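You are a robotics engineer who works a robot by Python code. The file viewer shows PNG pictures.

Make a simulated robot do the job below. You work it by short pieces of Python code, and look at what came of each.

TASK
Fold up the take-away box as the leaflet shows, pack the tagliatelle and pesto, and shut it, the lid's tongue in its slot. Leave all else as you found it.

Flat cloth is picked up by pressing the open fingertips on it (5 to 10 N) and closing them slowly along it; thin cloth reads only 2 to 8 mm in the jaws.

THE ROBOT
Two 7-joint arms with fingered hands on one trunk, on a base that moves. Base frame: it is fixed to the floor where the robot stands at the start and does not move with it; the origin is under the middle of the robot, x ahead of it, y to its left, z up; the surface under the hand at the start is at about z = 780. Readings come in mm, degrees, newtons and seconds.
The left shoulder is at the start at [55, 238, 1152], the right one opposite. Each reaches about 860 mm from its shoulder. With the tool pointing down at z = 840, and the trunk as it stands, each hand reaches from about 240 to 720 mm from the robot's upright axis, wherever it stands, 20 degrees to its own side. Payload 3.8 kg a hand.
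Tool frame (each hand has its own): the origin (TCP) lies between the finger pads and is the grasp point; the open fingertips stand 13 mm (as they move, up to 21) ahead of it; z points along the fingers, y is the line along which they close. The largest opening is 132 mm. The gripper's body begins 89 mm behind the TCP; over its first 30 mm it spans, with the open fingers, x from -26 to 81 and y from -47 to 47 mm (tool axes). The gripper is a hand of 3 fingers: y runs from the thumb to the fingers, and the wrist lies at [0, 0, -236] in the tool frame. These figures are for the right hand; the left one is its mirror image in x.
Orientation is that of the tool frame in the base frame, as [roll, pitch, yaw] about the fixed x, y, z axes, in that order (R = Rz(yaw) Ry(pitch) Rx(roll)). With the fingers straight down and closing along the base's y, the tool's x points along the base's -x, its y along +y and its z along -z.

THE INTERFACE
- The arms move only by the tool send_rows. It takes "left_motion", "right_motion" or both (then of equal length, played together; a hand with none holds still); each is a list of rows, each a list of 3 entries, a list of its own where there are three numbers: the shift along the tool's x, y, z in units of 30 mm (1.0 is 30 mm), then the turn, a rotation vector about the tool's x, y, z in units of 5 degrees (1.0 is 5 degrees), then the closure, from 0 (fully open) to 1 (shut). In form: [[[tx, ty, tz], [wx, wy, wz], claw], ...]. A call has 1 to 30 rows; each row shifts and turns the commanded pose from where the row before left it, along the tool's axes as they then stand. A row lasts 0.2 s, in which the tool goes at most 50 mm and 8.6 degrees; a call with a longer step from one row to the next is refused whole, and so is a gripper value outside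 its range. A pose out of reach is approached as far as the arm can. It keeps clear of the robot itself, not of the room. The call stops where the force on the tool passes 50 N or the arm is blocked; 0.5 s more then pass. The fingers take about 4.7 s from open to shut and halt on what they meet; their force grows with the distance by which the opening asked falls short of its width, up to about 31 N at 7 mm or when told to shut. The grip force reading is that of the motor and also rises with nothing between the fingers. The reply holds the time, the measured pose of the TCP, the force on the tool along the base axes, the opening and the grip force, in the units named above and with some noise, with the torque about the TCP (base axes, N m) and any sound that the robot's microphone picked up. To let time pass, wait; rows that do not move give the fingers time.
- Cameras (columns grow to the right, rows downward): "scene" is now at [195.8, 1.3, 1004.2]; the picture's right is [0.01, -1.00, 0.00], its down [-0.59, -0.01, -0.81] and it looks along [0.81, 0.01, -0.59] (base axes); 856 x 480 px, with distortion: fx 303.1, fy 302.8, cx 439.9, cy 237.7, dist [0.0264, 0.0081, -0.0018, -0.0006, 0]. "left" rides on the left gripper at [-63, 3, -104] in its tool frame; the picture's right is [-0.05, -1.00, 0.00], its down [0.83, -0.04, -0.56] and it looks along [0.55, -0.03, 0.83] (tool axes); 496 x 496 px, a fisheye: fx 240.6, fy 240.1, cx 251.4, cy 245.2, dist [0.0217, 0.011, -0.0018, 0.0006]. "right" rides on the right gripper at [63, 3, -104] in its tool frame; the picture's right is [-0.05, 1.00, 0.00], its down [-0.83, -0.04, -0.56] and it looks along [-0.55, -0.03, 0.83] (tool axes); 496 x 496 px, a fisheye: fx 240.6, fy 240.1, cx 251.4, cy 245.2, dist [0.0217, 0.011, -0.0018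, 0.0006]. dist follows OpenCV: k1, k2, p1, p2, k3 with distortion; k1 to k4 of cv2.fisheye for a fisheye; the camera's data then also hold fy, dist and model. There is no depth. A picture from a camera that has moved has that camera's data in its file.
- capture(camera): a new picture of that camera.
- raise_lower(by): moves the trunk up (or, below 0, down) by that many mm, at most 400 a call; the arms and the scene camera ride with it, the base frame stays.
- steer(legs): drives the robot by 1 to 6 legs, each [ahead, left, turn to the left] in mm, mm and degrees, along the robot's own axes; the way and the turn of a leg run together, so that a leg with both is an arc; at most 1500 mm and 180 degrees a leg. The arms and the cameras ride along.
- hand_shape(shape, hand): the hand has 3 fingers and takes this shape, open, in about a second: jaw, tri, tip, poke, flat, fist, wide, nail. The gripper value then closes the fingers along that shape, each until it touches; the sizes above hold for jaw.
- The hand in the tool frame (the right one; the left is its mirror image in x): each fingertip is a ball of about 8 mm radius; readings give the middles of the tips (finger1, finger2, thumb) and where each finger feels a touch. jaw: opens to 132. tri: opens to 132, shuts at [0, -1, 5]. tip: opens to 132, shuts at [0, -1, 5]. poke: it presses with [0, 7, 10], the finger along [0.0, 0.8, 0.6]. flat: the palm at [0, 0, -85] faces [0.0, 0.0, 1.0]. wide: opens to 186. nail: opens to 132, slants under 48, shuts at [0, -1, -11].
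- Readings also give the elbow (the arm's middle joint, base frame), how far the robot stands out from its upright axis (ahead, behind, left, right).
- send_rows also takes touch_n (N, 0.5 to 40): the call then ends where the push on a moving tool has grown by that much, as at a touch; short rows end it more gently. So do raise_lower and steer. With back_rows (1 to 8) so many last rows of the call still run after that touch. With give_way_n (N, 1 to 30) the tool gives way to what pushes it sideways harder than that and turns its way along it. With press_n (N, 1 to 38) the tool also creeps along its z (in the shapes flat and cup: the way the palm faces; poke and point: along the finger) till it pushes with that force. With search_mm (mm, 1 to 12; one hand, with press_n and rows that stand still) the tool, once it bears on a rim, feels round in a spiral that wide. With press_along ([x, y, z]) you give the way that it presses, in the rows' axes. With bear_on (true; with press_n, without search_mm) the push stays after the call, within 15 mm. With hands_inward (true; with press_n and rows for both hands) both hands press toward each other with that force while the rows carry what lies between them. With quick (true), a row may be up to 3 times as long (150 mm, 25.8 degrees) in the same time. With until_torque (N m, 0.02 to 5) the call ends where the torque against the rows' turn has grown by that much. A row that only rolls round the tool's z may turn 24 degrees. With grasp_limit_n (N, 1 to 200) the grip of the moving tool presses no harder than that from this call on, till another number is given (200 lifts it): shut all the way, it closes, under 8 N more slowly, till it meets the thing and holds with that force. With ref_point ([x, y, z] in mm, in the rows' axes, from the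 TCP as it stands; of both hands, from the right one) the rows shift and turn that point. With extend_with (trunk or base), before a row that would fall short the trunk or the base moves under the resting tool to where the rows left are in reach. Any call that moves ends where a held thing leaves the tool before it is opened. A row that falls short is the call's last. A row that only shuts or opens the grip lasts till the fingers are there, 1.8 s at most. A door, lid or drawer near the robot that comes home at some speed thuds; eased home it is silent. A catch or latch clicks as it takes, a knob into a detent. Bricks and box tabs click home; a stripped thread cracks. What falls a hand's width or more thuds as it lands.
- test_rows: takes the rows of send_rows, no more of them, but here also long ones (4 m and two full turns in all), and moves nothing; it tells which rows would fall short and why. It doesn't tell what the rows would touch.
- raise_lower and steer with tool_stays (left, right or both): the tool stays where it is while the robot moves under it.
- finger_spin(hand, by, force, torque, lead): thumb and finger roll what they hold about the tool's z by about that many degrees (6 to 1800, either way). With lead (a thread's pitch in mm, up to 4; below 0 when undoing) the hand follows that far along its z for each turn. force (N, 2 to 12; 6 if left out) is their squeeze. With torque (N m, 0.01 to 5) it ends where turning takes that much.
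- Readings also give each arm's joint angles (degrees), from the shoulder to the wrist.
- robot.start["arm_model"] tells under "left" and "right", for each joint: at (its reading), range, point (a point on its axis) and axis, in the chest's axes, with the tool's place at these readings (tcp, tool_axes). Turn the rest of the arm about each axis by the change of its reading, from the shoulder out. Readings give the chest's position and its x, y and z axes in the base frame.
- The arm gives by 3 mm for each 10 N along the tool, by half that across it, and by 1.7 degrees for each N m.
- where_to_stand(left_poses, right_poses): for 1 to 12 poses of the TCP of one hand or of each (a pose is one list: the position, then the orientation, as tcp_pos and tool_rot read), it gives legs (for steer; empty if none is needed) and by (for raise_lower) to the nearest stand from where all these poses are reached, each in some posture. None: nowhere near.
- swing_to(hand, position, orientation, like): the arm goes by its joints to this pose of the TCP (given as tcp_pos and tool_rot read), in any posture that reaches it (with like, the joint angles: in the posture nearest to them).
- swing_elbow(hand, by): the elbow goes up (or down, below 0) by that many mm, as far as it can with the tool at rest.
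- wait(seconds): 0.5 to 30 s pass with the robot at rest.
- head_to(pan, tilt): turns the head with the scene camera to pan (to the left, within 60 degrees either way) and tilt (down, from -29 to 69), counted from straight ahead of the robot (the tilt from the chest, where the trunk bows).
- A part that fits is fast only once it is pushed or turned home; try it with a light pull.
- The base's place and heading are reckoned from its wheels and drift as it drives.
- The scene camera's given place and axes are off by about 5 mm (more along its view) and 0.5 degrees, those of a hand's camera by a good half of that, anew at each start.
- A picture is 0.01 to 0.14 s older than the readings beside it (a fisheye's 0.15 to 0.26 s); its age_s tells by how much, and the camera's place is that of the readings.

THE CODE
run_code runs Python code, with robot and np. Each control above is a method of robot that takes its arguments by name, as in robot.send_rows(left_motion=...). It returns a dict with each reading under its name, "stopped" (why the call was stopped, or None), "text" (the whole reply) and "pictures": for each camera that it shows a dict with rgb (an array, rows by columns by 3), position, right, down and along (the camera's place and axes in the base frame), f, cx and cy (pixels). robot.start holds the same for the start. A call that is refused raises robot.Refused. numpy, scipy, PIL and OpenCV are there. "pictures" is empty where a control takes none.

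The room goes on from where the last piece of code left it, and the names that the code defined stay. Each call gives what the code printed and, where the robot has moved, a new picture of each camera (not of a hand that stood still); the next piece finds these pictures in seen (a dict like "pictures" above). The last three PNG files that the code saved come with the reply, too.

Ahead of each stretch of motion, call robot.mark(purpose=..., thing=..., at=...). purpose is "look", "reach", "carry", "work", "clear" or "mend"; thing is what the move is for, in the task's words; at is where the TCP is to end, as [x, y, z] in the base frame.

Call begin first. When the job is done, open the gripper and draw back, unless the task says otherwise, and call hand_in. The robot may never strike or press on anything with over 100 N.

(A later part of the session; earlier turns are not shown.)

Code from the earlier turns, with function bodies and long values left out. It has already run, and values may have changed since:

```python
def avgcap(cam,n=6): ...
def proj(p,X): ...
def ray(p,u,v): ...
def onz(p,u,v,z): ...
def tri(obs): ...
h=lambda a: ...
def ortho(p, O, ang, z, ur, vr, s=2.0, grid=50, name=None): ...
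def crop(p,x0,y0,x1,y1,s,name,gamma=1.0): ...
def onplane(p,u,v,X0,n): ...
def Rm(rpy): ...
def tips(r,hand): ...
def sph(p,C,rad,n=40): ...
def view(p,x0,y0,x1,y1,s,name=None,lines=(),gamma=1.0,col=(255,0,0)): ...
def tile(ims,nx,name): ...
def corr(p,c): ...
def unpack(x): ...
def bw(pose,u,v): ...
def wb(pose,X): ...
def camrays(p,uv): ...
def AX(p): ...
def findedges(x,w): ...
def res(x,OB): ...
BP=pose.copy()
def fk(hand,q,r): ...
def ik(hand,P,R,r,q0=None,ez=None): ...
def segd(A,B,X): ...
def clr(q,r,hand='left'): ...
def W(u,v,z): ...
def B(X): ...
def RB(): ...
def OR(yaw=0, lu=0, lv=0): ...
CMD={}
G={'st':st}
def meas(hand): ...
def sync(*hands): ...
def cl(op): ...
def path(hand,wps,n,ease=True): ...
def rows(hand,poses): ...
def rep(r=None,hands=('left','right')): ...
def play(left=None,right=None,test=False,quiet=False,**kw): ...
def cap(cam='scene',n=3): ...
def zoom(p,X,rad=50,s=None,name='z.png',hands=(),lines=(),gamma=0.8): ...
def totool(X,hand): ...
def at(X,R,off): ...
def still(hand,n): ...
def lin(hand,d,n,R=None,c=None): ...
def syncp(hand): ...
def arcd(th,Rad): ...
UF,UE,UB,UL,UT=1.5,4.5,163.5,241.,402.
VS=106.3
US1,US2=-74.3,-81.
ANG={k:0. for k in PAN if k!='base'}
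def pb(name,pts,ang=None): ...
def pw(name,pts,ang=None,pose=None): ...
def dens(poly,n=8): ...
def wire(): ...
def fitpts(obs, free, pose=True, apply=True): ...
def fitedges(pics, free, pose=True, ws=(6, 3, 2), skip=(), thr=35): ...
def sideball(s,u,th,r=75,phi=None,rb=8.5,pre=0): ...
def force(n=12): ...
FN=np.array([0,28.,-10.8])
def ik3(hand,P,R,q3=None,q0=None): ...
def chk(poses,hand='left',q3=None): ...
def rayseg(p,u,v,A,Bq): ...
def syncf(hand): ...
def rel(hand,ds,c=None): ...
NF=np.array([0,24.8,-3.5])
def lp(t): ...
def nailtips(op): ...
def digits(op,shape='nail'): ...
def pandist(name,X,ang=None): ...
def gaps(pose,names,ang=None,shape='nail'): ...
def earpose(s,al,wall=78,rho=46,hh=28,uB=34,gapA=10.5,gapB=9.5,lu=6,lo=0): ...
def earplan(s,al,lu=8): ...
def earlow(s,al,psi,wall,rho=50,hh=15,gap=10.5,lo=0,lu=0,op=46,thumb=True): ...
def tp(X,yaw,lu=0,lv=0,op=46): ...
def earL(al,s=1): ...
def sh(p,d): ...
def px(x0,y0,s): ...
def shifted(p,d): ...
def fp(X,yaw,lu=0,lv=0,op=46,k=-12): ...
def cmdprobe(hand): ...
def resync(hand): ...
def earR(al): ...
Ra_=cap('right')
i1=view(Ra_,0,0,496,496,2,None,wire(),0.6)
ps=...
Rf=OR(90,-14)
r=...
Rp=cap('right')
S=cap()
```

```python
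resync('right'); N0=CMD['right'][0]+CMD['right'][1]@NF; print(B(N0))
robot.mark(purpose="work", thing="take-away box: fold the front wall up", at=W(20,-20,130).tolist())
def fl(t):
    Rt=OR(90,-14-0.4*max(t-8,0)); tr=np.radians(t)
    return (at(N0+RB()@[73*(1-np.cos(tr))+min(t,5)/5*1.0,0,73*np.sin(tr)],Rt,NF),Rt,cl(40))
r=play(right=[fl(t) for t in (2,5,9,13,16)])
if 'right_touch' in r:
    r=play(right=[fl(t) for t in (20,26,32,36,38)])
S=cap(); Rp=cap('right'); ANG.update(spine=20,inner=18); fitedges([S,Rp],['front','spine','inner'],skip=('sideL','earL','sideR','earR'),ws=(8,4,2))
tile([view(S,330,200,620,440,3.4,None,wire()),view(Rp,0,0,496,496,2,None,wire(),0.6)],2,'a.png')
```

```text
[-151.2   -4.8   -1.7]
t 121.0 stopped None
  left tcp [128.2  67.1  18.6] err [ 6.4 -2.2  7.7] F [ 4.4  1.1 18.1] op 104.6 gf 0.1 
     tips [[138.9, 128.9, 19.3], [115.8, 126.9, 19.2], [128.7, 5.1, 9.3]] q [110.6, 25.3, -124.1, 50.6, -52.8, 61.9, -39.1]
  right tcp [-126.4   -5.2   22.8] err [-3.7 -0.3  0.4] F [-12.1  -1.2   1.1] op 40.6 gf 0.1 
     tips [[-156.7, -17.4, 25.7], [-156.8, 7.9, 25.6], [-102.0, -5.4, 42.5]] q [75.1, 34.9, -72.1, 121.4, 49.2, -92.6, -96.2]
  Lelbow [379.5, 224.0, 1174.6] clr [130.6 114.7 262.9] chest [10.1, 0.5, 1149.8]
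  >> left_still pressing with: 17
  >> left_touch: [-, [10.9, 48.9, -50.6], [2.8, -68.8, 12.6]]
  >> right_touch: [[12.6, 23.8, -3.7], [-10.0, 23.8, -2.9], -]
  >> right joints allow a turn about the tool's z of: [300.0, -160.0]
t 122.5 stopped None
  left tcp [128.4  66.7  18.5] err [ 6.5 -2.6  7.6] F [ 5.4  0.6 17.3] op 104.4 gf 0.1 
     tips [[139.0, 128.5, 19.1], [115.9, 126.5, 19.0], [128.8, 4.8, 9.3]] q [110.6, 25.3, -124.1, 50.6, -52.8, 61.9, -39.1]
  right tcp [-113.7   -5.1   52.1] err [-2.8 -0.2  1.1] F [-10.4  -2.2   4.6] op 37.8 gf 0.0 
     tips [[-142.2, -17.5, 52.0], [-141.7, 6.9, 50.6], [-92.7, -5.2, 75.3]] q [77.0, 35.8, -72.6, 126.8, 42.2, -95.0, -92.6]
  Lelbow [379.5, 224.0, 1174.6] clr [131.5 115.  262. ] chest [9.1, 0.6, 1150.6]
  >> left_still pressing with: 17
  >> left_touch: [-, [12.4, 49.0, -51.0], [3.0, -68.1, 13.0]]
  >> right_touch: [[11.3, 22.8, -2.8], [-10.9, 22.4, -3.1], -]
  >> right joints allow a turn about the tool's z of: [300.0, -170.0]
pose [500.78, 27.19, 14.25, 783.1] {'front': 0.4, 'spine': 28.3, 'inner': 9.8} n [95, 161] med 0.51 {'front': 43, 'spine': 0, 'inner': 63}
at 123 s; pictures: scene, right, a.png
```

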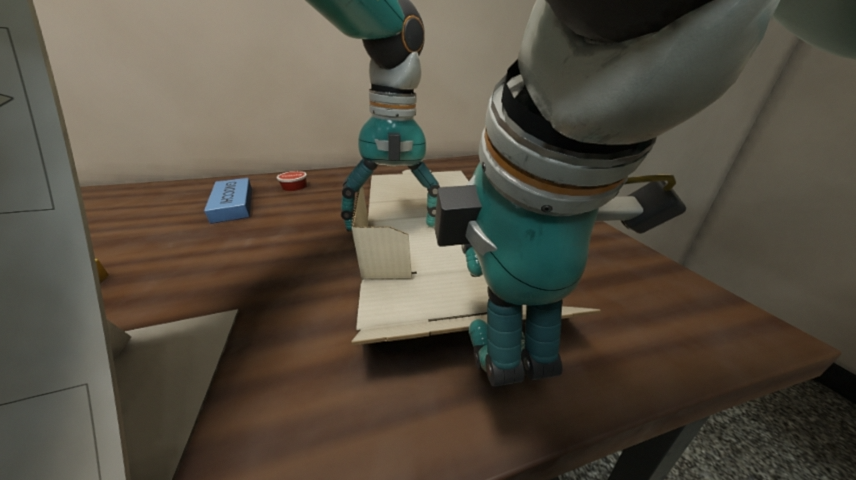

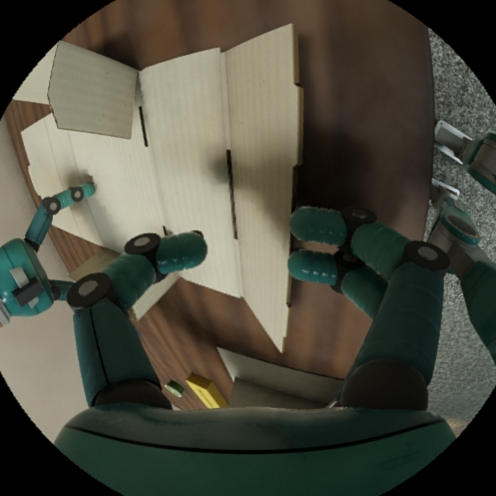

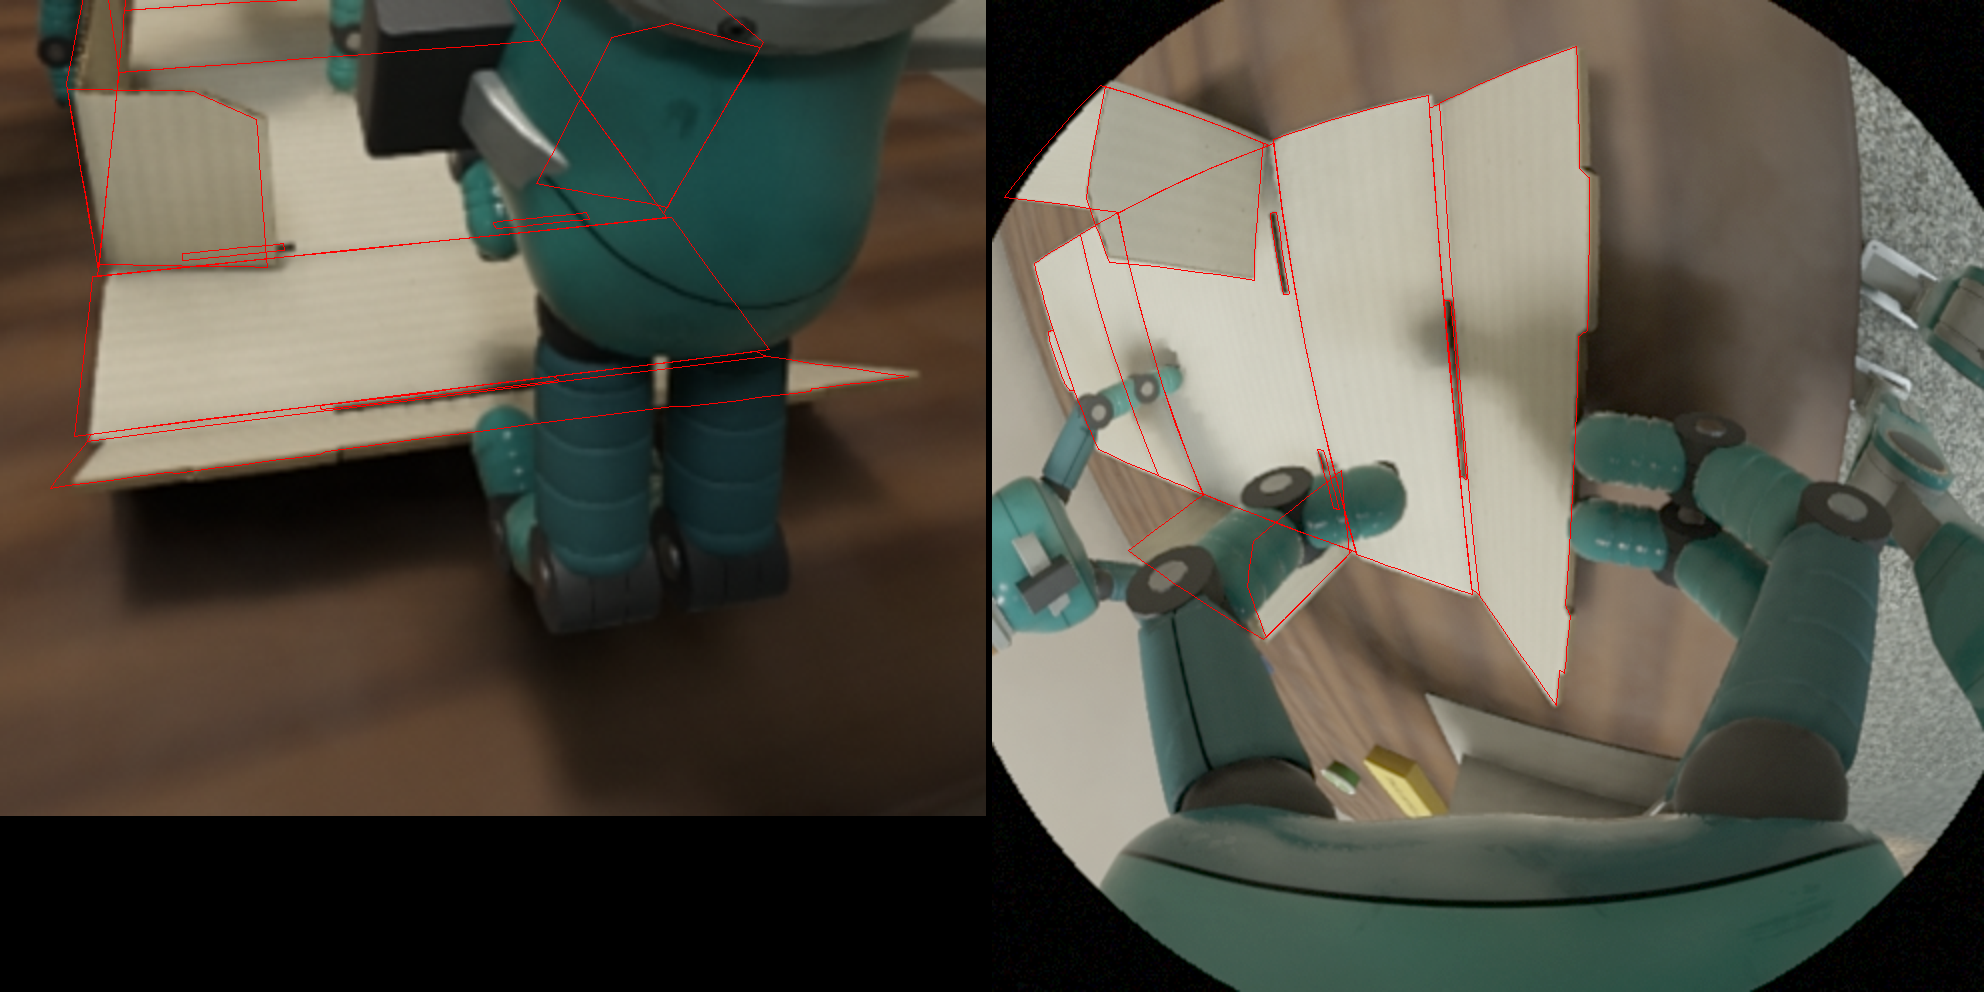

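```python
RP1=Rp
fitedges([S],[],skip=('sideL','earL','sideR','earR','inner'),ws=(6,3,2))
def fq(X,yaw=90,lu=0,lv=0,op=40,k=0): R=OR(yaw,lu,lv); return (at(W(*X),R,nailtips(op)[1]+[k,0,0]),R,cl(op))
print(B(CMD['right'][0]+CMD['right'][1]@FN))
r=play(right=[fq(X,lu=l) for X,l in (((-148,-5,48),-25),((-158,-7,42),-22),((-165,-13,31),-19),((-166,-20,18),-16),((-162,-25,9),-14),((-156,-26,7.5),-14))])
S=cap(); Rp=cap('right'); ANG.update(front=0,spine=14,inner=5); fitedges([S],['spine'],skip=('sideL','earL','sideR','earR'),ws=(8,4,2))
tile([view(S,330,200,620,440,3.4,None,wire()),view(Rp,0,0,496,496,2,None,wire(),0.6)],2,'a.png')
```

```text
pose [503.19, 23.24, 14.18, 783.1] {} n [71] med 0.1 {}
[-144.8   -5.1   48.4]
t 124.2 stopped None
  left tcp [124.1  66.8  18.3] err [ 6.5 -2.8  7.4] F [ 5.1  1.6 16.9] op 104.4 gf 0.2 
     tips [[134.5, 128.7, 19.0], [111.4, 127.5, 18.0], [124.9, 4.9, 9.0]] q [110.7, 25.2, -124.2, 50.6, -52.9, 61.9, -38.8]
  right tcp [-129.7  -23.6    3.1] err [-3.5  2.4 -0.7] F [-7.   0.9  0. ] op 44.5 gf 0.1 
     tips [[-163.1, -35.6, 4.9], [-162.3, -11.6, 5.8], [-104.5, -23.9, 21.6]] q [73.6, 38.0, -72.6, 119.4, 50.9, -89.0, -99.8]
  Lelbow [379.5, 224.0, 1174.6] clr [131.6 115.3 262.3] chest [9.4, 1.1, 1150.6]
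  >> left_still pressing with: 17
  >> left_touch: [-, [12.2, 49.2, -50.8], [4.5, -68.0, 12.6]]
  >> right_touch: [[13.2, 26.5, -3.6], [-10.8, 27.0, -4.5], -]
  >> right joints allow a turn about the tool's z of: [300.0, -140.0]
pose [501.83, 22.41, 14.38, 783.1] {'spine': -3.6} n [119] med 0.1 {'spine': 0}
at 124 s; pictures: scene, right, a.png
```

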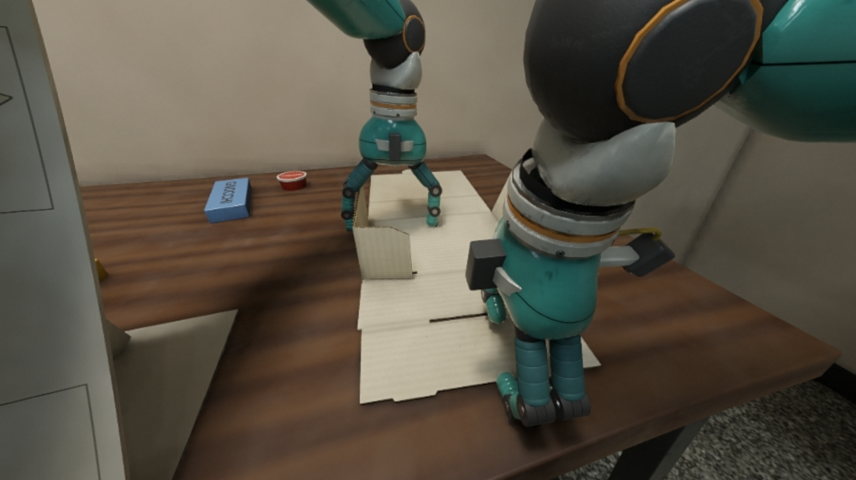

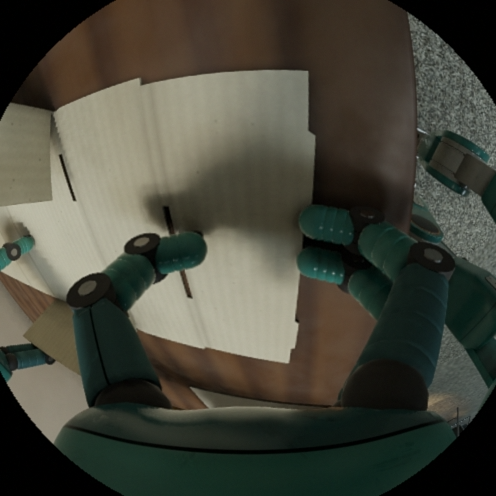

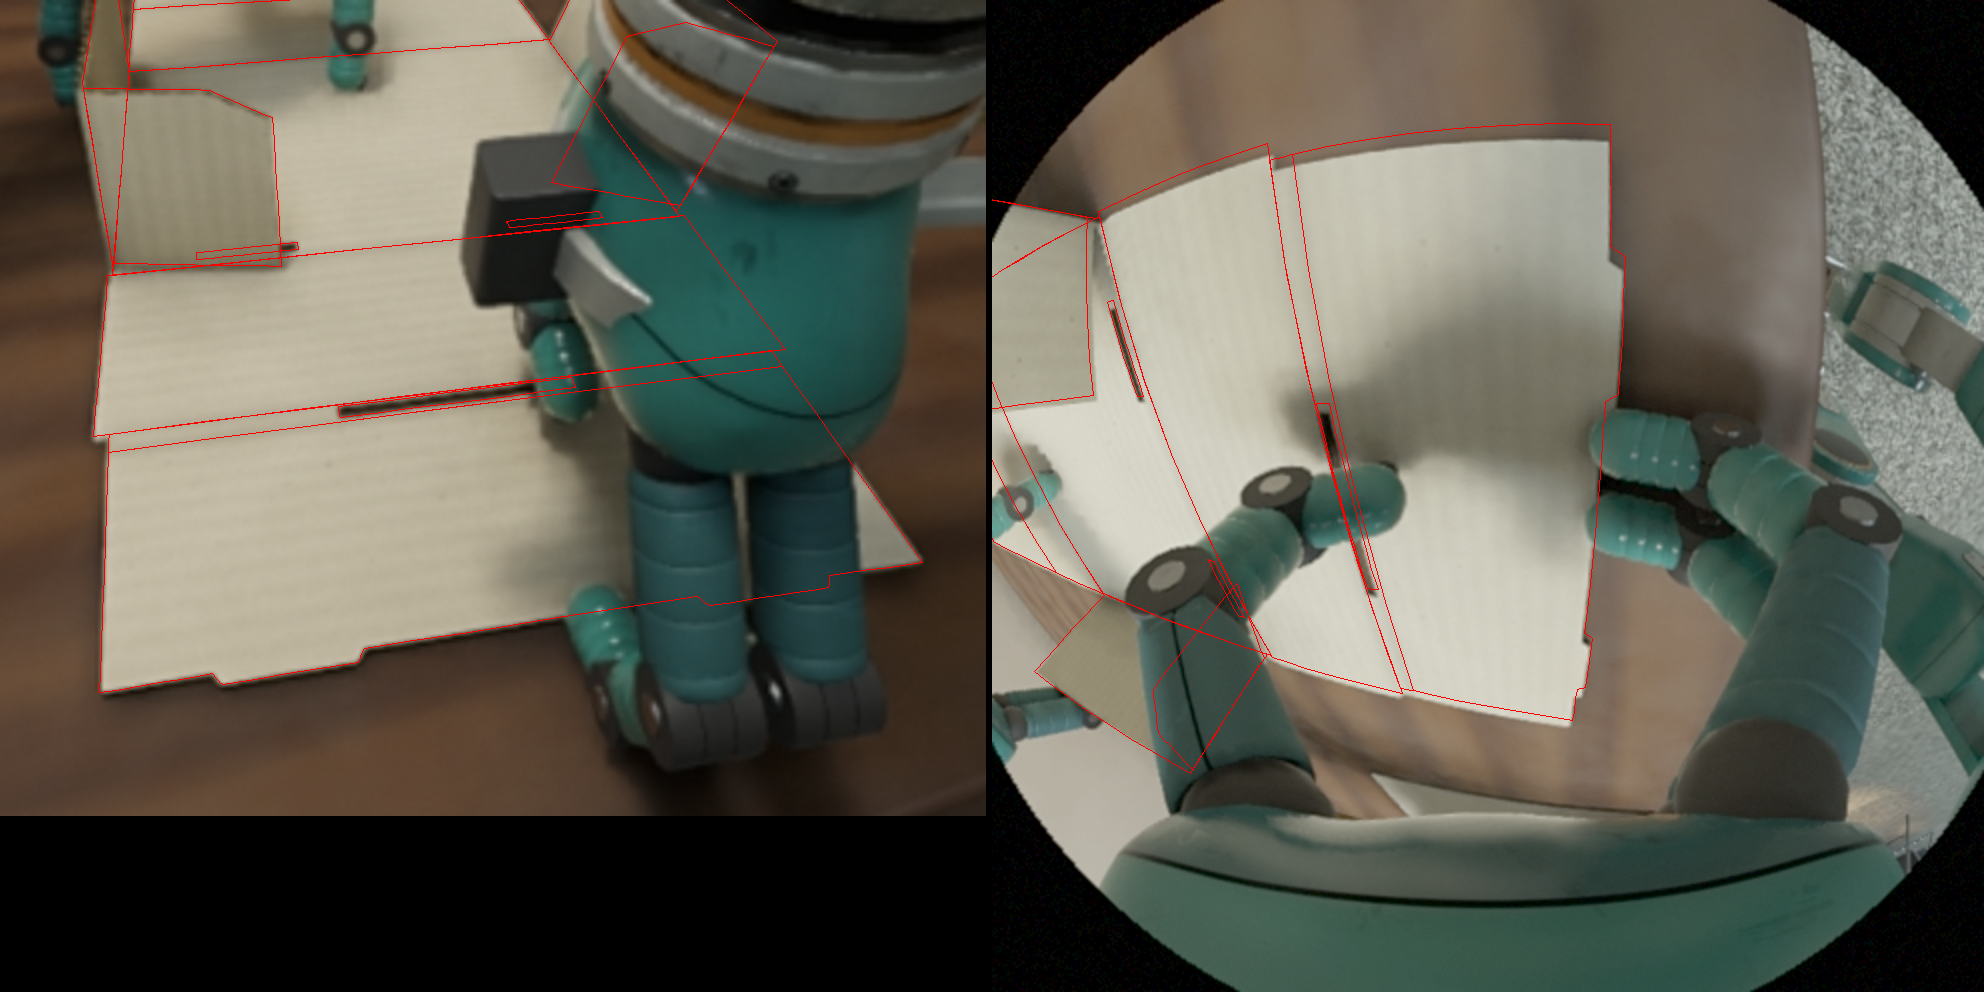

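```python
resync('right'); N0=CMD['right'][0]+CMD['right'][1]@NF; print(B(N0),G['st']['right_fingertips'])
robot.mark(purpose="work", thing="take-away box: fold the front wall up", at=W(20,-26,130).tolist())
def fl(t):
    Rt=OR(90,max(-14-0.4*max(t-8,0),-28)); tr=np.radians(t)
    return (at(N0+RB()@[73*(1-np.cos(tr))+min(t,5)/5*1.5-max(t-38,0)/12*1.5,0,73*np.sin(tr)+max(t-38,0)/12*1.0],Rt,NF),Rt,cl(40))
r=play(right=[fl(t) for t in (2,5,9,13,16)],quiet=True); rep(hands=['right'])
if 'right_touch' in r:
    r=play(right=[fl(t) for t in (20,27,34,41,46,49)])
S=cap(); Rp=cap('right'); ANG.update(spine=27,inner=24)
print(B(CMD['right'][0]+CMD['right'][1]@NF))
tile([view(S,330,200,620,440,3.4,None,wire()),view(shifted(Rp,(0,-4,0)),0,0,496,496,2,None,wire(),0.6)],2,'a.png')
```

```text
[-149.4  -25.1    1. ] [[11.9, 32.0, -9.7], [-12.1, 31.0, -10.3], [0.3, -28.9, -12.0]]
t 125.7 stopped None
  right tcp [-127.4  -24.6   24.1] err [-7.1  0.5 -1. ] F [-13.8  -1.    1.6] op 40.9 gf 0.0 
     tips [[-157.1, -36.0, 27.1], [-157.5, -13.5, 27.0], [-102.9, -24.8, 43.6]] q [75.1, 38.8, -71.7, 122.5, 50.7, -90.9, -98.3]
  Lelbow [379.5, 224.0, 1174.6] clr [131.9 115.5 262.1] chest [9.0, 0.7, 1150.6]
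  >> left_still pressing with: 17
  >> left_touch: [-, [12.8, 48.3, -50.8], [3.9, -68.0, 12.9]]
  >> right_touch: [[16.0, 25.7, -2.5], [-10.6, 24.4, -1.5], -]
  >> right joints allow a turn about the tool's z of: [300.0, -150.0]
t 127.3 stopped None
  left tcp [126.7  65.8  18.2] err [ 7.2 -3.8  7.3] F [ 4.9  1.2 18.5] op 104.6 gf 0.1 
     tips [[137.2, 127.7, 18.5], [114.0, 126.5, 17.4], [127.4, 5.9, 9.7]] q [110.7, 25.4, -124.1, 50.7, -52.8, 61.7, -38.8]
  right tcp [-102.8  -24.4   65.9] err [-2.2  0.7  0.4] F [-4.8  0.1  3.3] op 37.5 gf 0.0 
     tips [[-131.9, -36.3, 62.3], [-131.3, -12.4, 63.1], [-82.7, -24.8, 89.9]] q [77.4, 40.4, -71.2, 128.2, 42.2, -92.4, -94.5]
  Lelbow [379.5, 224.0, 1174.6] clr [130.8 114.7 262.5] chest [9.9, 0.8, 1149.6]
  >> left_still pressing with: 17
  >> left_touch: [-, [12.3, 47.7, -50.7], [4.3, -67.5, 13.2]]
  >> right_touch: [[11.3, 23.2, -3.6], [-11.7, 22.9, -4.6], -]
  >> right joints allow a turn about the tool's z of: [310.0, -160.0]
[-124.2  -25.1   57. ]
at 127 s; pictures: scene, right, a.png
```

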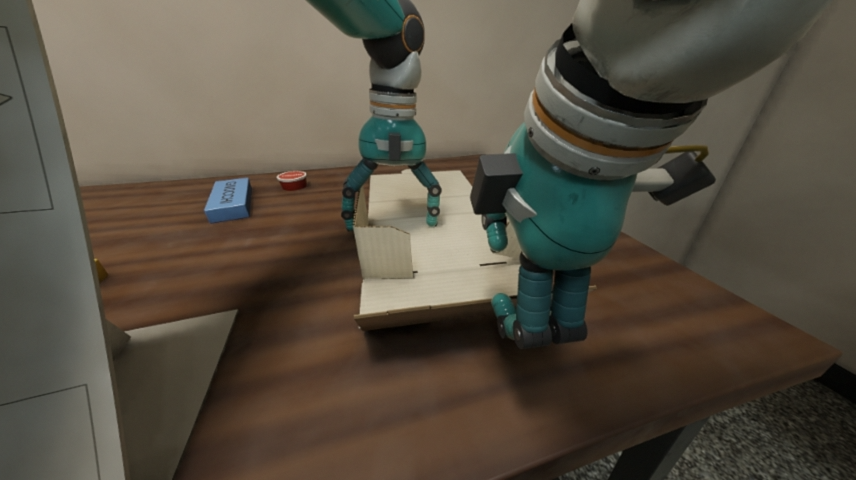

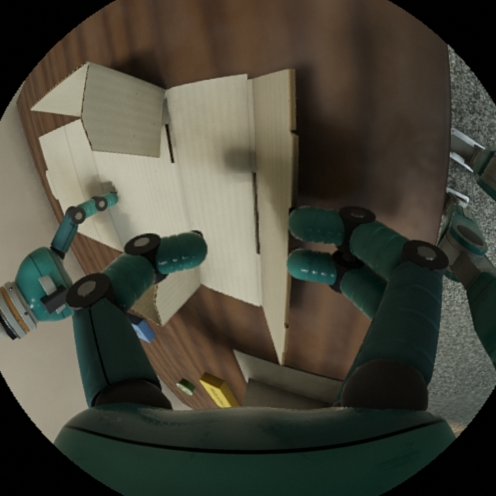

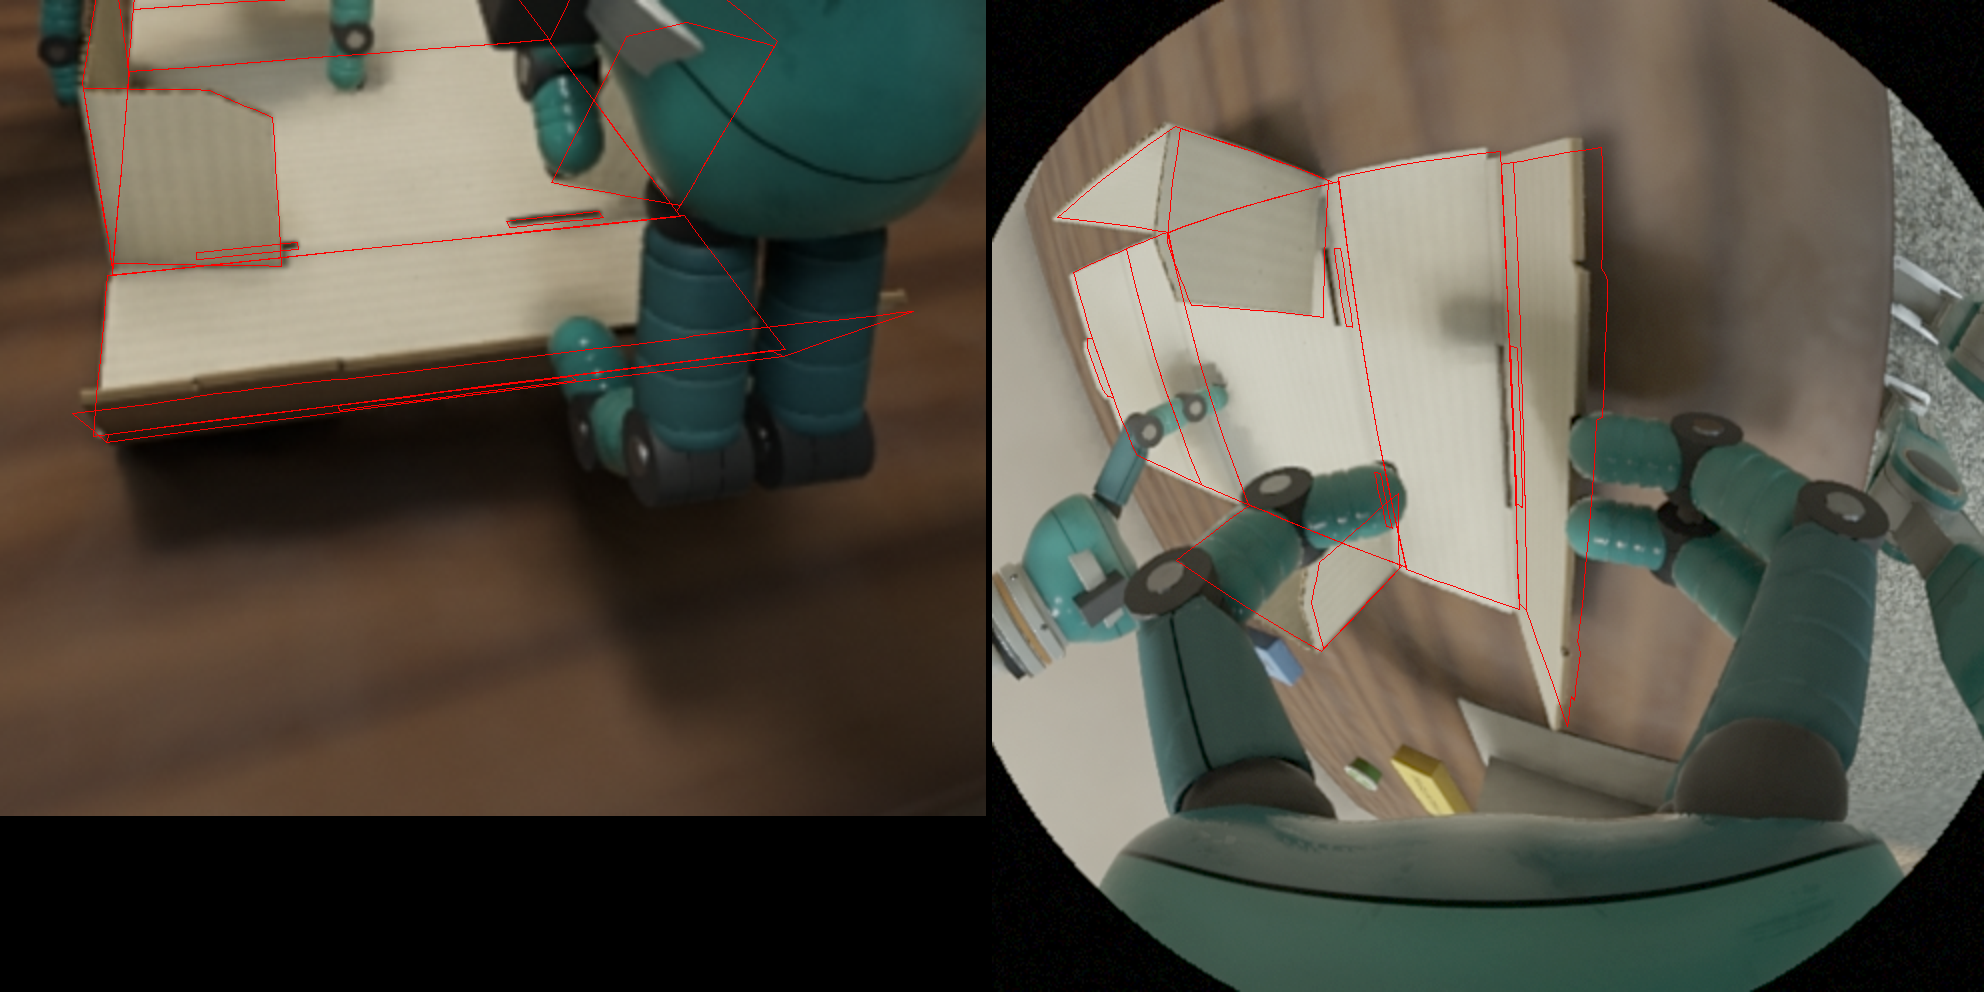

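```python
BP[:2]+=(RB()@[2.2,0,0])[:2]
Nb=B(CMD['right'][0]+CMD['right'][1]@NF); D0=np.hypot(Nb[0]-UF,Nb[2]+1); a0=np.arctan2(Nb[2]+1,UF-Nb[0]); print(D0,np.degrees(a0))
def fa(ph):
    D=D0-min(ph,10)/10*1.0; a_=a0+np.radians(ph); Rt=OR(90,-28)
    return (at(W(UF-D*np.cos(a_),Nb[1],D*np.sin(a_)-1),Rt,NF),Rt,cl(40))
r=play(right=[fa(t) for t in (1.5,4,7.5,11,15,18)],quiet=True); rep(hands=['right'])
if 'right_touch' in r:
    r=play(right=[fa(t) for t in (22,28,35,41,45)])
S=cap(); Rp=cap('right'); ANG.update(front=45,spine=27,inner=26)
tile([view(S,330,130,620,400,3.4,None,wire()),view(shifted(Rp,(0,-4,0)),0,0,496,496,2,None,wire(),0.6)],2,'a.png')
```

```text
140.4253191482361 24.38270940497134
t 128.9 stopped None
  right tcp [-78.6 -24.4 100.7] err [-0.6  0.7 -0.8] F [-2.4  0.3 -0.5] op 40.3 gf 0.1 
     tips [[-108.4, -36.7, 96.3], [-108.7, -11.8, 97.5], [-58.6, -24.7, 124.8]] q [81.7, 40.7, -67.3, 125.1, 48.2, -92.6, -97.5]
  Lelbow [379.8, 225.8, 1176.4] clr [130.7 114.6 262.5] chest [10.2, 0.8, 1149.6]
  >> left_still pressing with: 17
  >> left_touch: [-, [11.9, 48.4, -51.2], [3.6, -67.9, 12.6]]
  >> right_touch: [[9.9, 24.7, -2.4], [-13.3, 24.1, -3.1], -]
  >> right joints allow a turn about the tool's z of: [300.0, -150.0]
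t 130.4 stopped None
  left tcp [124.4  66.   18.1] err [ 7.2 -3.6  7.2] F [ 5.1  1.4 17.7] op 103.7 gf 0.0 
     tips [[135.0, 127.9, 18.6], [112.1, 125.4, 18.1], [125.6, 4.4, 8.8]] q [110.7, 25.4, -124.1, 50.8, -52.9, 61.7, -38.8]
  right tcp [-22.  -26.1 136.9] err [ 2.  -1.  -1.1] F [-1.3  0.   0.6] op 39.5 gf 0.0 
     tips [[-51.0, -38.5, 133.6], [-51.6, -13.9, 133.4], [-2.1, -26.5, 161.0]] q [87.0, 39.6, -63.8, 114.7, 54.2, -90.3, -105.0]
  Lelbow [382.0, 229.8, 1175.7] clr [130.7 114.6 262.5] chest [10.2, 0.8, 1149.6]
  >> left_still pressing with: 17
  >> left_touch: [-, [13.1, 49.9, -51.4], [4.2, -67.6, 12.9]]
  >> right_touch: [[8.8, 22.4, -3.4], [-12.7, 22.7, -2.7], -]
  >> right joints allow a turn about the tool's z of: [300.0, -80.0]
at 130 s; pictures: scene, right, a.png
```

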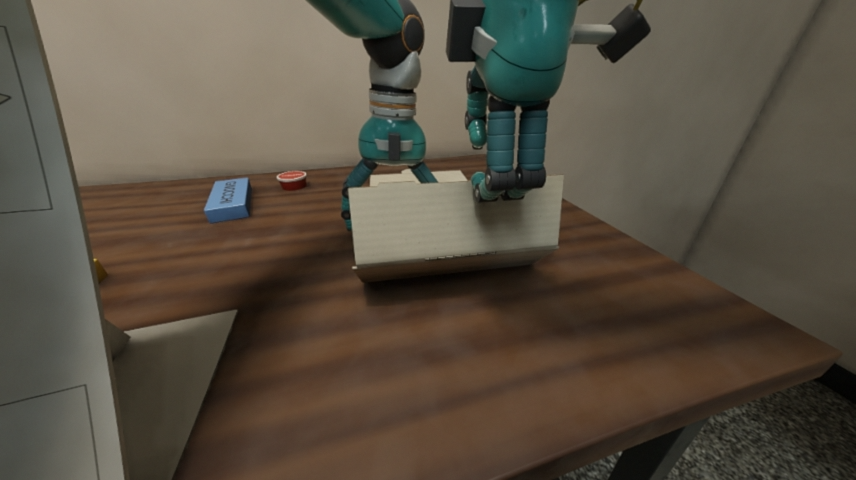

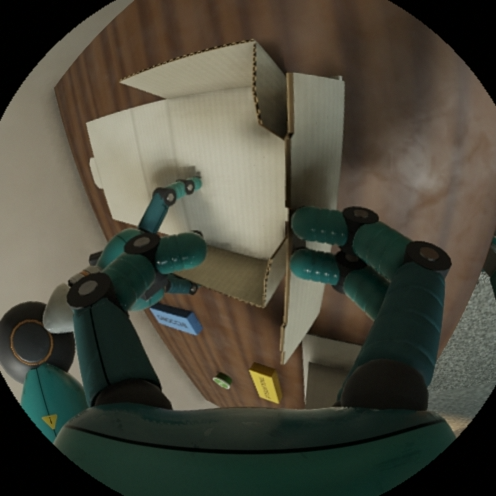

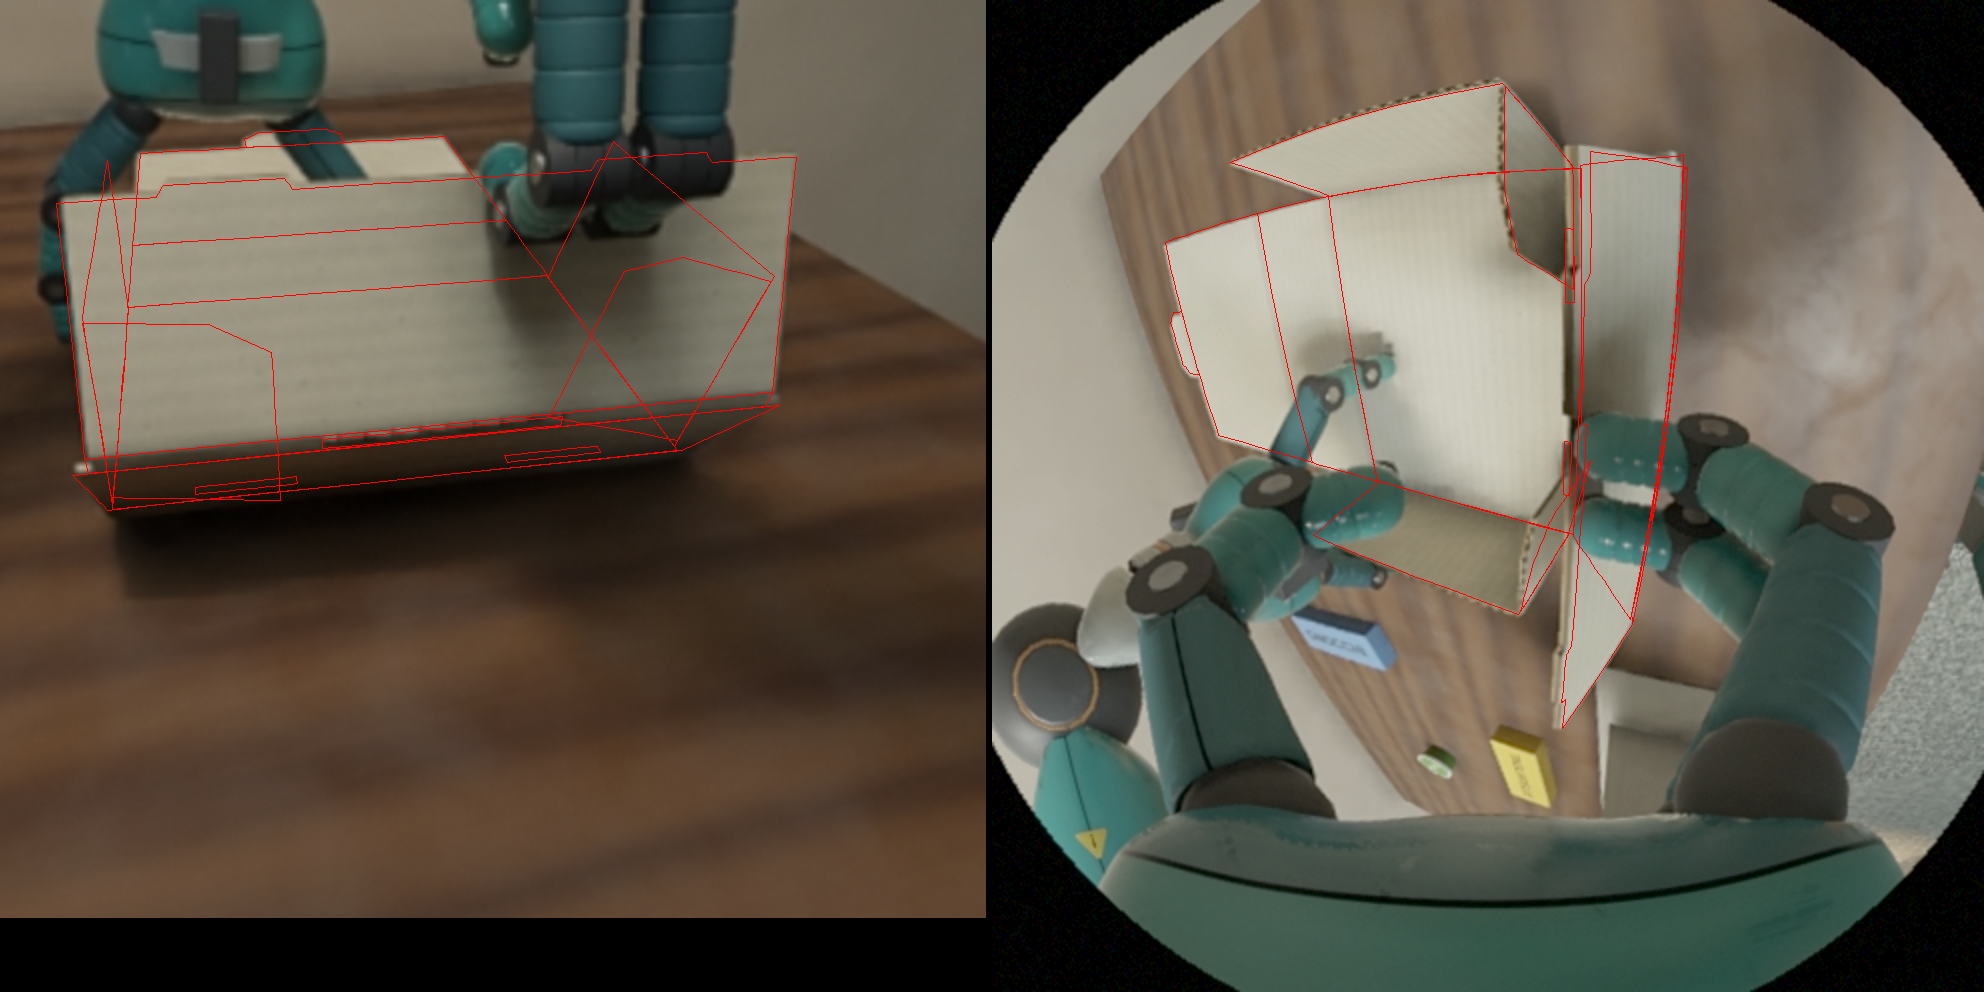

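```python
RP2=Rp
def span(F,T,up=(0,0,1)):
    d=F-T; L=np.linalg.norm(d); y=d/L
    ops=np.arange(0,132.1,1.); op=float(np.interp(L,[nailtips(o)[1][1]-nailtips(o)[0][1] for o in ops],ops))
    z=-(RB()@np.array(up,float)); z-=y*(z@y); z/=np.linalg.norm(z); R=np.array([np.cross(y,z),y,z]).T
    return (F-R@nailtips(op)[1],R,cl(op))
def fang(ph,be,**k):
    a=dict(ANG); a.update(front=ph,spine=min(be*.52,90),inner=be-min(be*.52,90)); a.update(k); return a
def flap(a,r,v):
    X=pw('inner',(-77.5-r,v,-2.2),a)[0]; n=pw('inner',(-77.5-r,v,-3.2),a)[0]-X; t=pw('inner',(-78.5-r,v,-2.2),a)[0]-X; return X,n,t
def onflap(a,r,v,R,op,rb=8):
    X,n,t=flap(a,r,v); return (at(X+n*(rb+12*abs(R[:,0]@n)),R,nailtips(op)[1]),R,cl(op))
def both(a,r,v,T,up=(0,0,1),rb=8):
    X,n,t=flap(a,r,v); F=X+n*rb
    for i in range(3):
        p=span(F,T,up); F=X+n*(rb+12*abs(p[1][:,0]@n))
    return p
def wallpt(ang,u,h_,gap=10.5): return pw('sideR',(u,-(VS+h_),-gap),dict(ANG,sideR=ang))[0]
def lefthand():
    P,R=meas('left'); pts=[P+R@np.array(o,float) for o in [(0,20,-110),(0,-20,-110),(0,0,-150),(0,0,-190),(0,0,-236),(35,0,-115)]]; rad=[30,30,36,33,47,20]
    for p_,r_ in digits(105): pts+=list(P+p_@R.T); rad+=list(r_)
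    return np.array(pts),np.array(rad)
def handpts(p,s=1,shape='nail'):
    P,R,c=p; pts=[P+R@np.array(o,float) for o in [(0,20,-112),(0,-20,-112),(0,0,-150),(0,0,-190),(0,0,-236),(-35*s,0,-115),(66*s,0,-108)]]; rad=[28,28,36,33,47,20,17]
    for p_,r_ in digits(132*(1-c),shape): pts+=list(P+p_@R.T); rad+=list(r_)
    return np.array(pts),np.array(rad)
def hh_(p):
    A,ra=lefthand(); Bq,rb=handpts(p); return round(float((np.linalg.norm(A[:,None]-Bq[None],axis=2)-ra[:,None]-rb[None]).min()))
def bodygap(p,names,a,s=1):
    X,r_=handpts(p,s); return [round(float((pandist(n,X[:7],a)-r_[:7]).min())) for n in names]
ANG.update(earL=88,earR=86)
K=[(fang(50,45),lambda a:onflap(a,66,-28,OR(88,-25),44,9)),
   (fang(57,38),lambda a:onflap(a,55,-34,OR(76,-18),58)),
   (fang(64,37),lambda a:onflap(a,53,-40,OR(52,-8,-6),84)),
   (fang(70,37),lambda a:both(a,53,-42,W(40,-143,100))),
   (fang(74,37),lambda a:both(a,53,-42,W(26,-148,68))),
   (fang(75,37),lambda a:both(a,53,-42,wallpt(69,24,64)))]
wp=[f(a) for a,f in K]
for (a,f),p in zip(K,wp):
    print(B(p[0]),round(132*(1-p[2])),gaps(p,['inner','sideR','earR'],a),hh_(p),bodygap(p,['inner','sideR'],a))
psD=path('right',wp,21); play(right=psD,test=True)
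for i,p in enumerate(psD): print(round(132*(1-p[2])),B(p[0]+p[1]@nailtips(132*(1-p[2]))[0]),gaps(p,['sideR','earR']))
```

```text
[-23.6 -29.  130.6] 44 {'inner': ['2@0', '1@0', '38@0'], 'sideR': ['117@0', '136@0', '125@0'], 'earR': ['71@0', '83@0', '76@0']} 86 [67, 161]
[-14.5 -42.8 129.2] 58 {'inner': ['6@0', '0@0', '45@0'], 'sideR': ['109@0', '126@0', '103@0'], 'earR': ['63@0', '72@0', '62@0']} 93 [61, 155]
[ -2.1 -70.7 133.7] 84 {'inner': ['14@0', '0@0', '49@2'], 'sideR': ['105@0', '116@0', '61@0'], 'earR': ['59@0', '63@0', '52@0']} 89 [66, 151]
[  6.1 -93.2 120.4] 111 {'inner': ['19@0', '0@0', '57@11'], 'sideR': ['105@0', '110@0', '22@0'], 'earR': ['59@0', '57@0', '40@0']} 94 [58, 125]
[  3.7 -97.  105.1] 118 {'inner': ['21@0', '0@0', '55@13'], 'sideR': ['105@0', '108@0', '4@0'], 'earR': ['57@0', '55@0', '18@0']} 107 [44, 97]
[  4.1 -93.   98.9] 116 {'inner': ['21@0', '0@0', '51@0'], 'sideR': ['104@0', '108@0', '-0@0'], 'earR': ['57@0', '55@0', '14@0']} 105 [38, 84]
every row is in reach
right fingertips at the last pose, as now bent (base frame): [[513.0, -61.0, 907.0], [532.0, -47.0, 906.0], [550.0, -90.0, 874.0]]
42 [ -1.9 -27.5 157.8] {'sideR': ['119@0', '138@0', '129@0'], 'earR': ['72@0', '85@0', '80@0']}
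45 [  1.4 -32.3 154.3] {'sideR': ['117@0', '135@0', '123@0'], 'earR': ['70@0', '82@0', '75@0']}
51 [  8.2 -40.  151.8] {'sideR': ['114@0', '131@0', '115@0'], 'earR': ['68@0', '79@0', '69@0']}
56 [ 15.6 -48.1 147.9] {'sideR': ['110@0', '127@0', '107@0'], 'earR': ['64@0', '74@0', '64@0']}
61 [ 21.5 -56.6 144.2] {'sideR': ['107@0', '124@0', '98@0'], 'earR': ['61@0', '70@0', '60@0']}
65 [ 26.5 -65.5 140.8] {'sideR': ['105@0', '121@0', '89@0'], 'earR': ['59@0', '67@0', '57@0']}
70 [ 30.7 -74.5 137.5] {'sideR': ['104@0', '119@0', '81@0'], 'earR': ['58@0', '65@0', '55@0']}
75 [ 34.1 -83.6 134.5] {'sideR': ['103@0', '117@0', '73@0'], 'earR': ['57@0', '63@0', '53@0']}
80 [ 36.3 -92.8 133.4] {'sideR': ['104@0', '116@0', '66@0'], 'earR': ['58@0', '63@0', '52@0']}
84 [  37.9 -101.7  131.3] {'sideR': ['105@0', '116@0', '60@0'], 'earR': ['59@0', '63@0', '52@0']}
90 [  39.9 -110.7  127.2] {'sideR': ['105@0', '115@0', '53@0'], 'earR': ['60@0', '62@0', '52@0']}
95 [  41.5 -119.9  121.5] {'sideR': ['104@0', '113@0', '44@0'], 'earR': ['59@0', '60@0', '51@0']}
101 [  42.3 -128.7  114.8] {'sideR': ['103@0', '111@0', '36@0'], 'earR': ['59@0', '58@0', '49@0']}
106 [  42.  -136.8  107.6] {'sideR': ['103@0', '110@0', '28@0'], 'earR': ['58@0', '57@0', '45@0']}
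111 [  40.  -143.2  100.2] {'sideR': ['105@0', '110@0', '22@0'], 'earR': ['59@0', '57@0', '40@0']}
113 [  36.5 -145.7   92. ] {'sideR': ['105@0', '110@0', '15@0'], 'earR': ['59@0', '57@0', '33@0']}
115 [  32.7 -147.5   83.1] {'sideR': ['105@0', '109@0', '9@0'], 'earR': ['58@0', '56@0', '26@0']}
117 [  28.6 -148.3   74.1] {'sideR': ['105@0', '108@0', '5@0'], 'earR': ['58@0', '56@0', '21@0']}
117 [  25.4 -146.5   65.2] {'sideR': ['105@0', '108@0', '4@0'], 'earR': ['57@0', '55@0', '17@0']}
116 [  24.5 -141.9   59.3] {'sideR': ['104@0', '108@0', '1@0'], 'earR': ['57@0', '55@0', '15@0']}
116 [  24.1 -139.3   56.4] {'sideR': ['104@0', '108@0', '-0@0'], 'earR': ['57@0', '55@0', '14@0']}
at 130 s; pictures: scene
```

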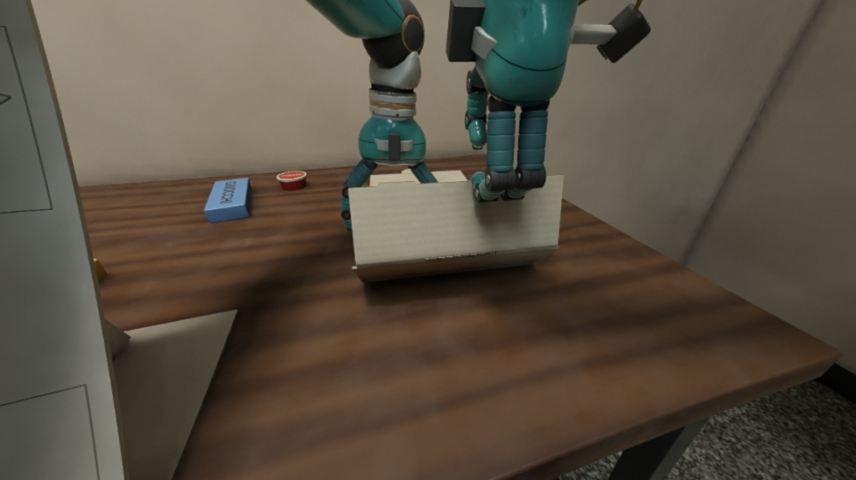

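```python
r=play(right=path('right',wp[:4],17))
S=cap(); Rp=cap('right'); Lp=cap('left'); ANG.update(fang(70,37))
tile([view(S,330,100,620,370,3.4,None,wire()),view(Rp,0,0,496,496,2,None,wire(),0.6),view(Lp,0,0,496,496,2,None,wire(),0.6)],2,'a.png')
```

```text
t 134.3 stopped None
  left tcp [124.4  66.   18.1] err [ 7.2 -3.6  7.2] F [ 5.1  1.1 17.3] op 105.3 gf 0.0 
     tips [[134.9, 127.9, 18.5], [111.6, 127.0, 18.1], [125.7, 4.4, 8.9]] q [110.7, 25.4, -124.1, 50.8, -52.8, 61.7, -38.8]
  right tcp [  7.1 -94.3 120.8] err [ 1.  -1.   0.4] F [-1.6 -0.9  0.6] op 113.6 gf 0.1 
     tips [[-37.8, -49.0, 130.4], [-20.5, -33.2, 131.9], [41.9, -145.5, 101.7]] q [85.7, 33.9, -49.7, 70.5, 84.8, -101.0, -87.6]
  Lelbow [380.8, 226.4, 1175.1] clr [130.7 114.6 262.5] chest [10.2, 0.9, 1149.6]
  >> left_still pressing with: 17
  >> left_touch: [[-10.2, 48.1, -51.1], [12.6, 48.0, -51.1], [3.9, -67.9, 12.6]]
  >> right_touch: [-, [-17.1, 63.0, 6.2], -]
  >> right joints allow a turn about the tool's z of: [260.0, -80.0]
at 134 s; pictures: scene, right, a.png
```

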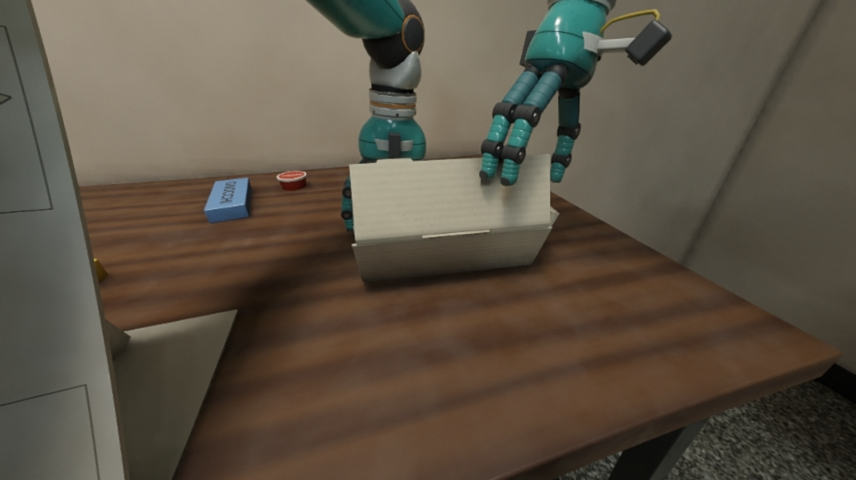

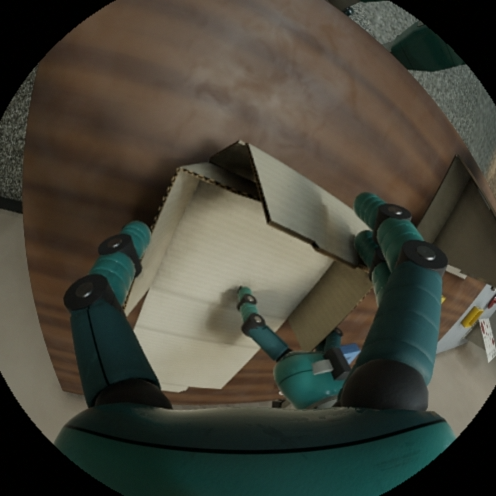

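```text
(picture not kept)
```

```python
f=px(330,100,3.311)
fitpts([(S,'front',(US1,108,-2.2),f(72,484)),(S,'front',(US1,-108,-2.2),f(736,424)),(S,'inner',(-153.6,101,-1),f(62,213)),(S,'inner',(-153.6,-101,-1),f(727,180)),(S,'spine',(-77,36.5,-1),f(306,453)),(S,'spine',(-77,-36.5,-1),f(530,433))],['front','inner'],pose=False)
wp=[both(fang(69,43),54,-42,W(26,-149,70)),both(fang(70,43),54,-42,wallpt(69,26,64)),both(fang(71,43),54,-42,wallpt(78,26,63)),both(fang(72,43),54,-42,wallpt(86,26,62))]
print([round(132*(1-p[2])) for p in wp])
r=play(right=path('right',wp,11))
S=cap(); Rp=cap('right'); ANG.update(fang(72,43),sideR=86)
tile([view(S,330,100,620,370,3.2,None,wire()),view(Rp,30,80,420,410,2.5,None,wire(),0.6)],2,'a.png')
```

```text
pose [503.96, 22.95, 14.38, 783.1] {'front': 65.4, 'inner': 23.9} res [-0.8, 0.3, 0.4, 0.7, -0.6, -1.0, -0.3, -1.1, -0.5, 0.2, -0.0, 0.3]
[119, 118, 109, 102]
t 137.0 stopped None
  left tcp [122.4  65.5  18.2] err [ 5.2 -4.1  7.3] F [ 1.9  1.2 18.2] op 104.3 gf 0.0 
     tips [[133.6, 127.2, 18.8], [110.3, 126.7, 18.4], [122.6, 6.2, 9.0]] q [110.7, 25.5, -124.0, 51.0, -52.8, 61.8, -39.2]
  right tcp [  5.2 -88.1 100.5] err [-0.1 -4.2 -0.7] F [-2.4 -6.7 -0.9] op 71.8 gf 7.2 
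     tips [[-18.0, -70.4, 115.1], [1.3, -57.2, 115.4], [15.3, -107.3, 78.1]] q [82.1, 28.9, -42.3, 49.1, 96.7, -102.8, -98.1]
  Lelbow [380.2, 225.5, 1174.8] clr [131.7 115.6 262.6] chest [10.2, 0.0, 1150.3]
  >> left_still pressing with: 17
  >> left_touch: [-, [11.9, 49.1, -50.8], [3.3, -65.9, 13.1]]
  >> right_touch: [-, [-16.7, 27.7, 5.9], [-5.2, -33.1, 13.4]]
  >> right joints allow a turn about the tool's z of: [270.0, -70.0]
at 137 s; pictures: scene, right, a.png
```

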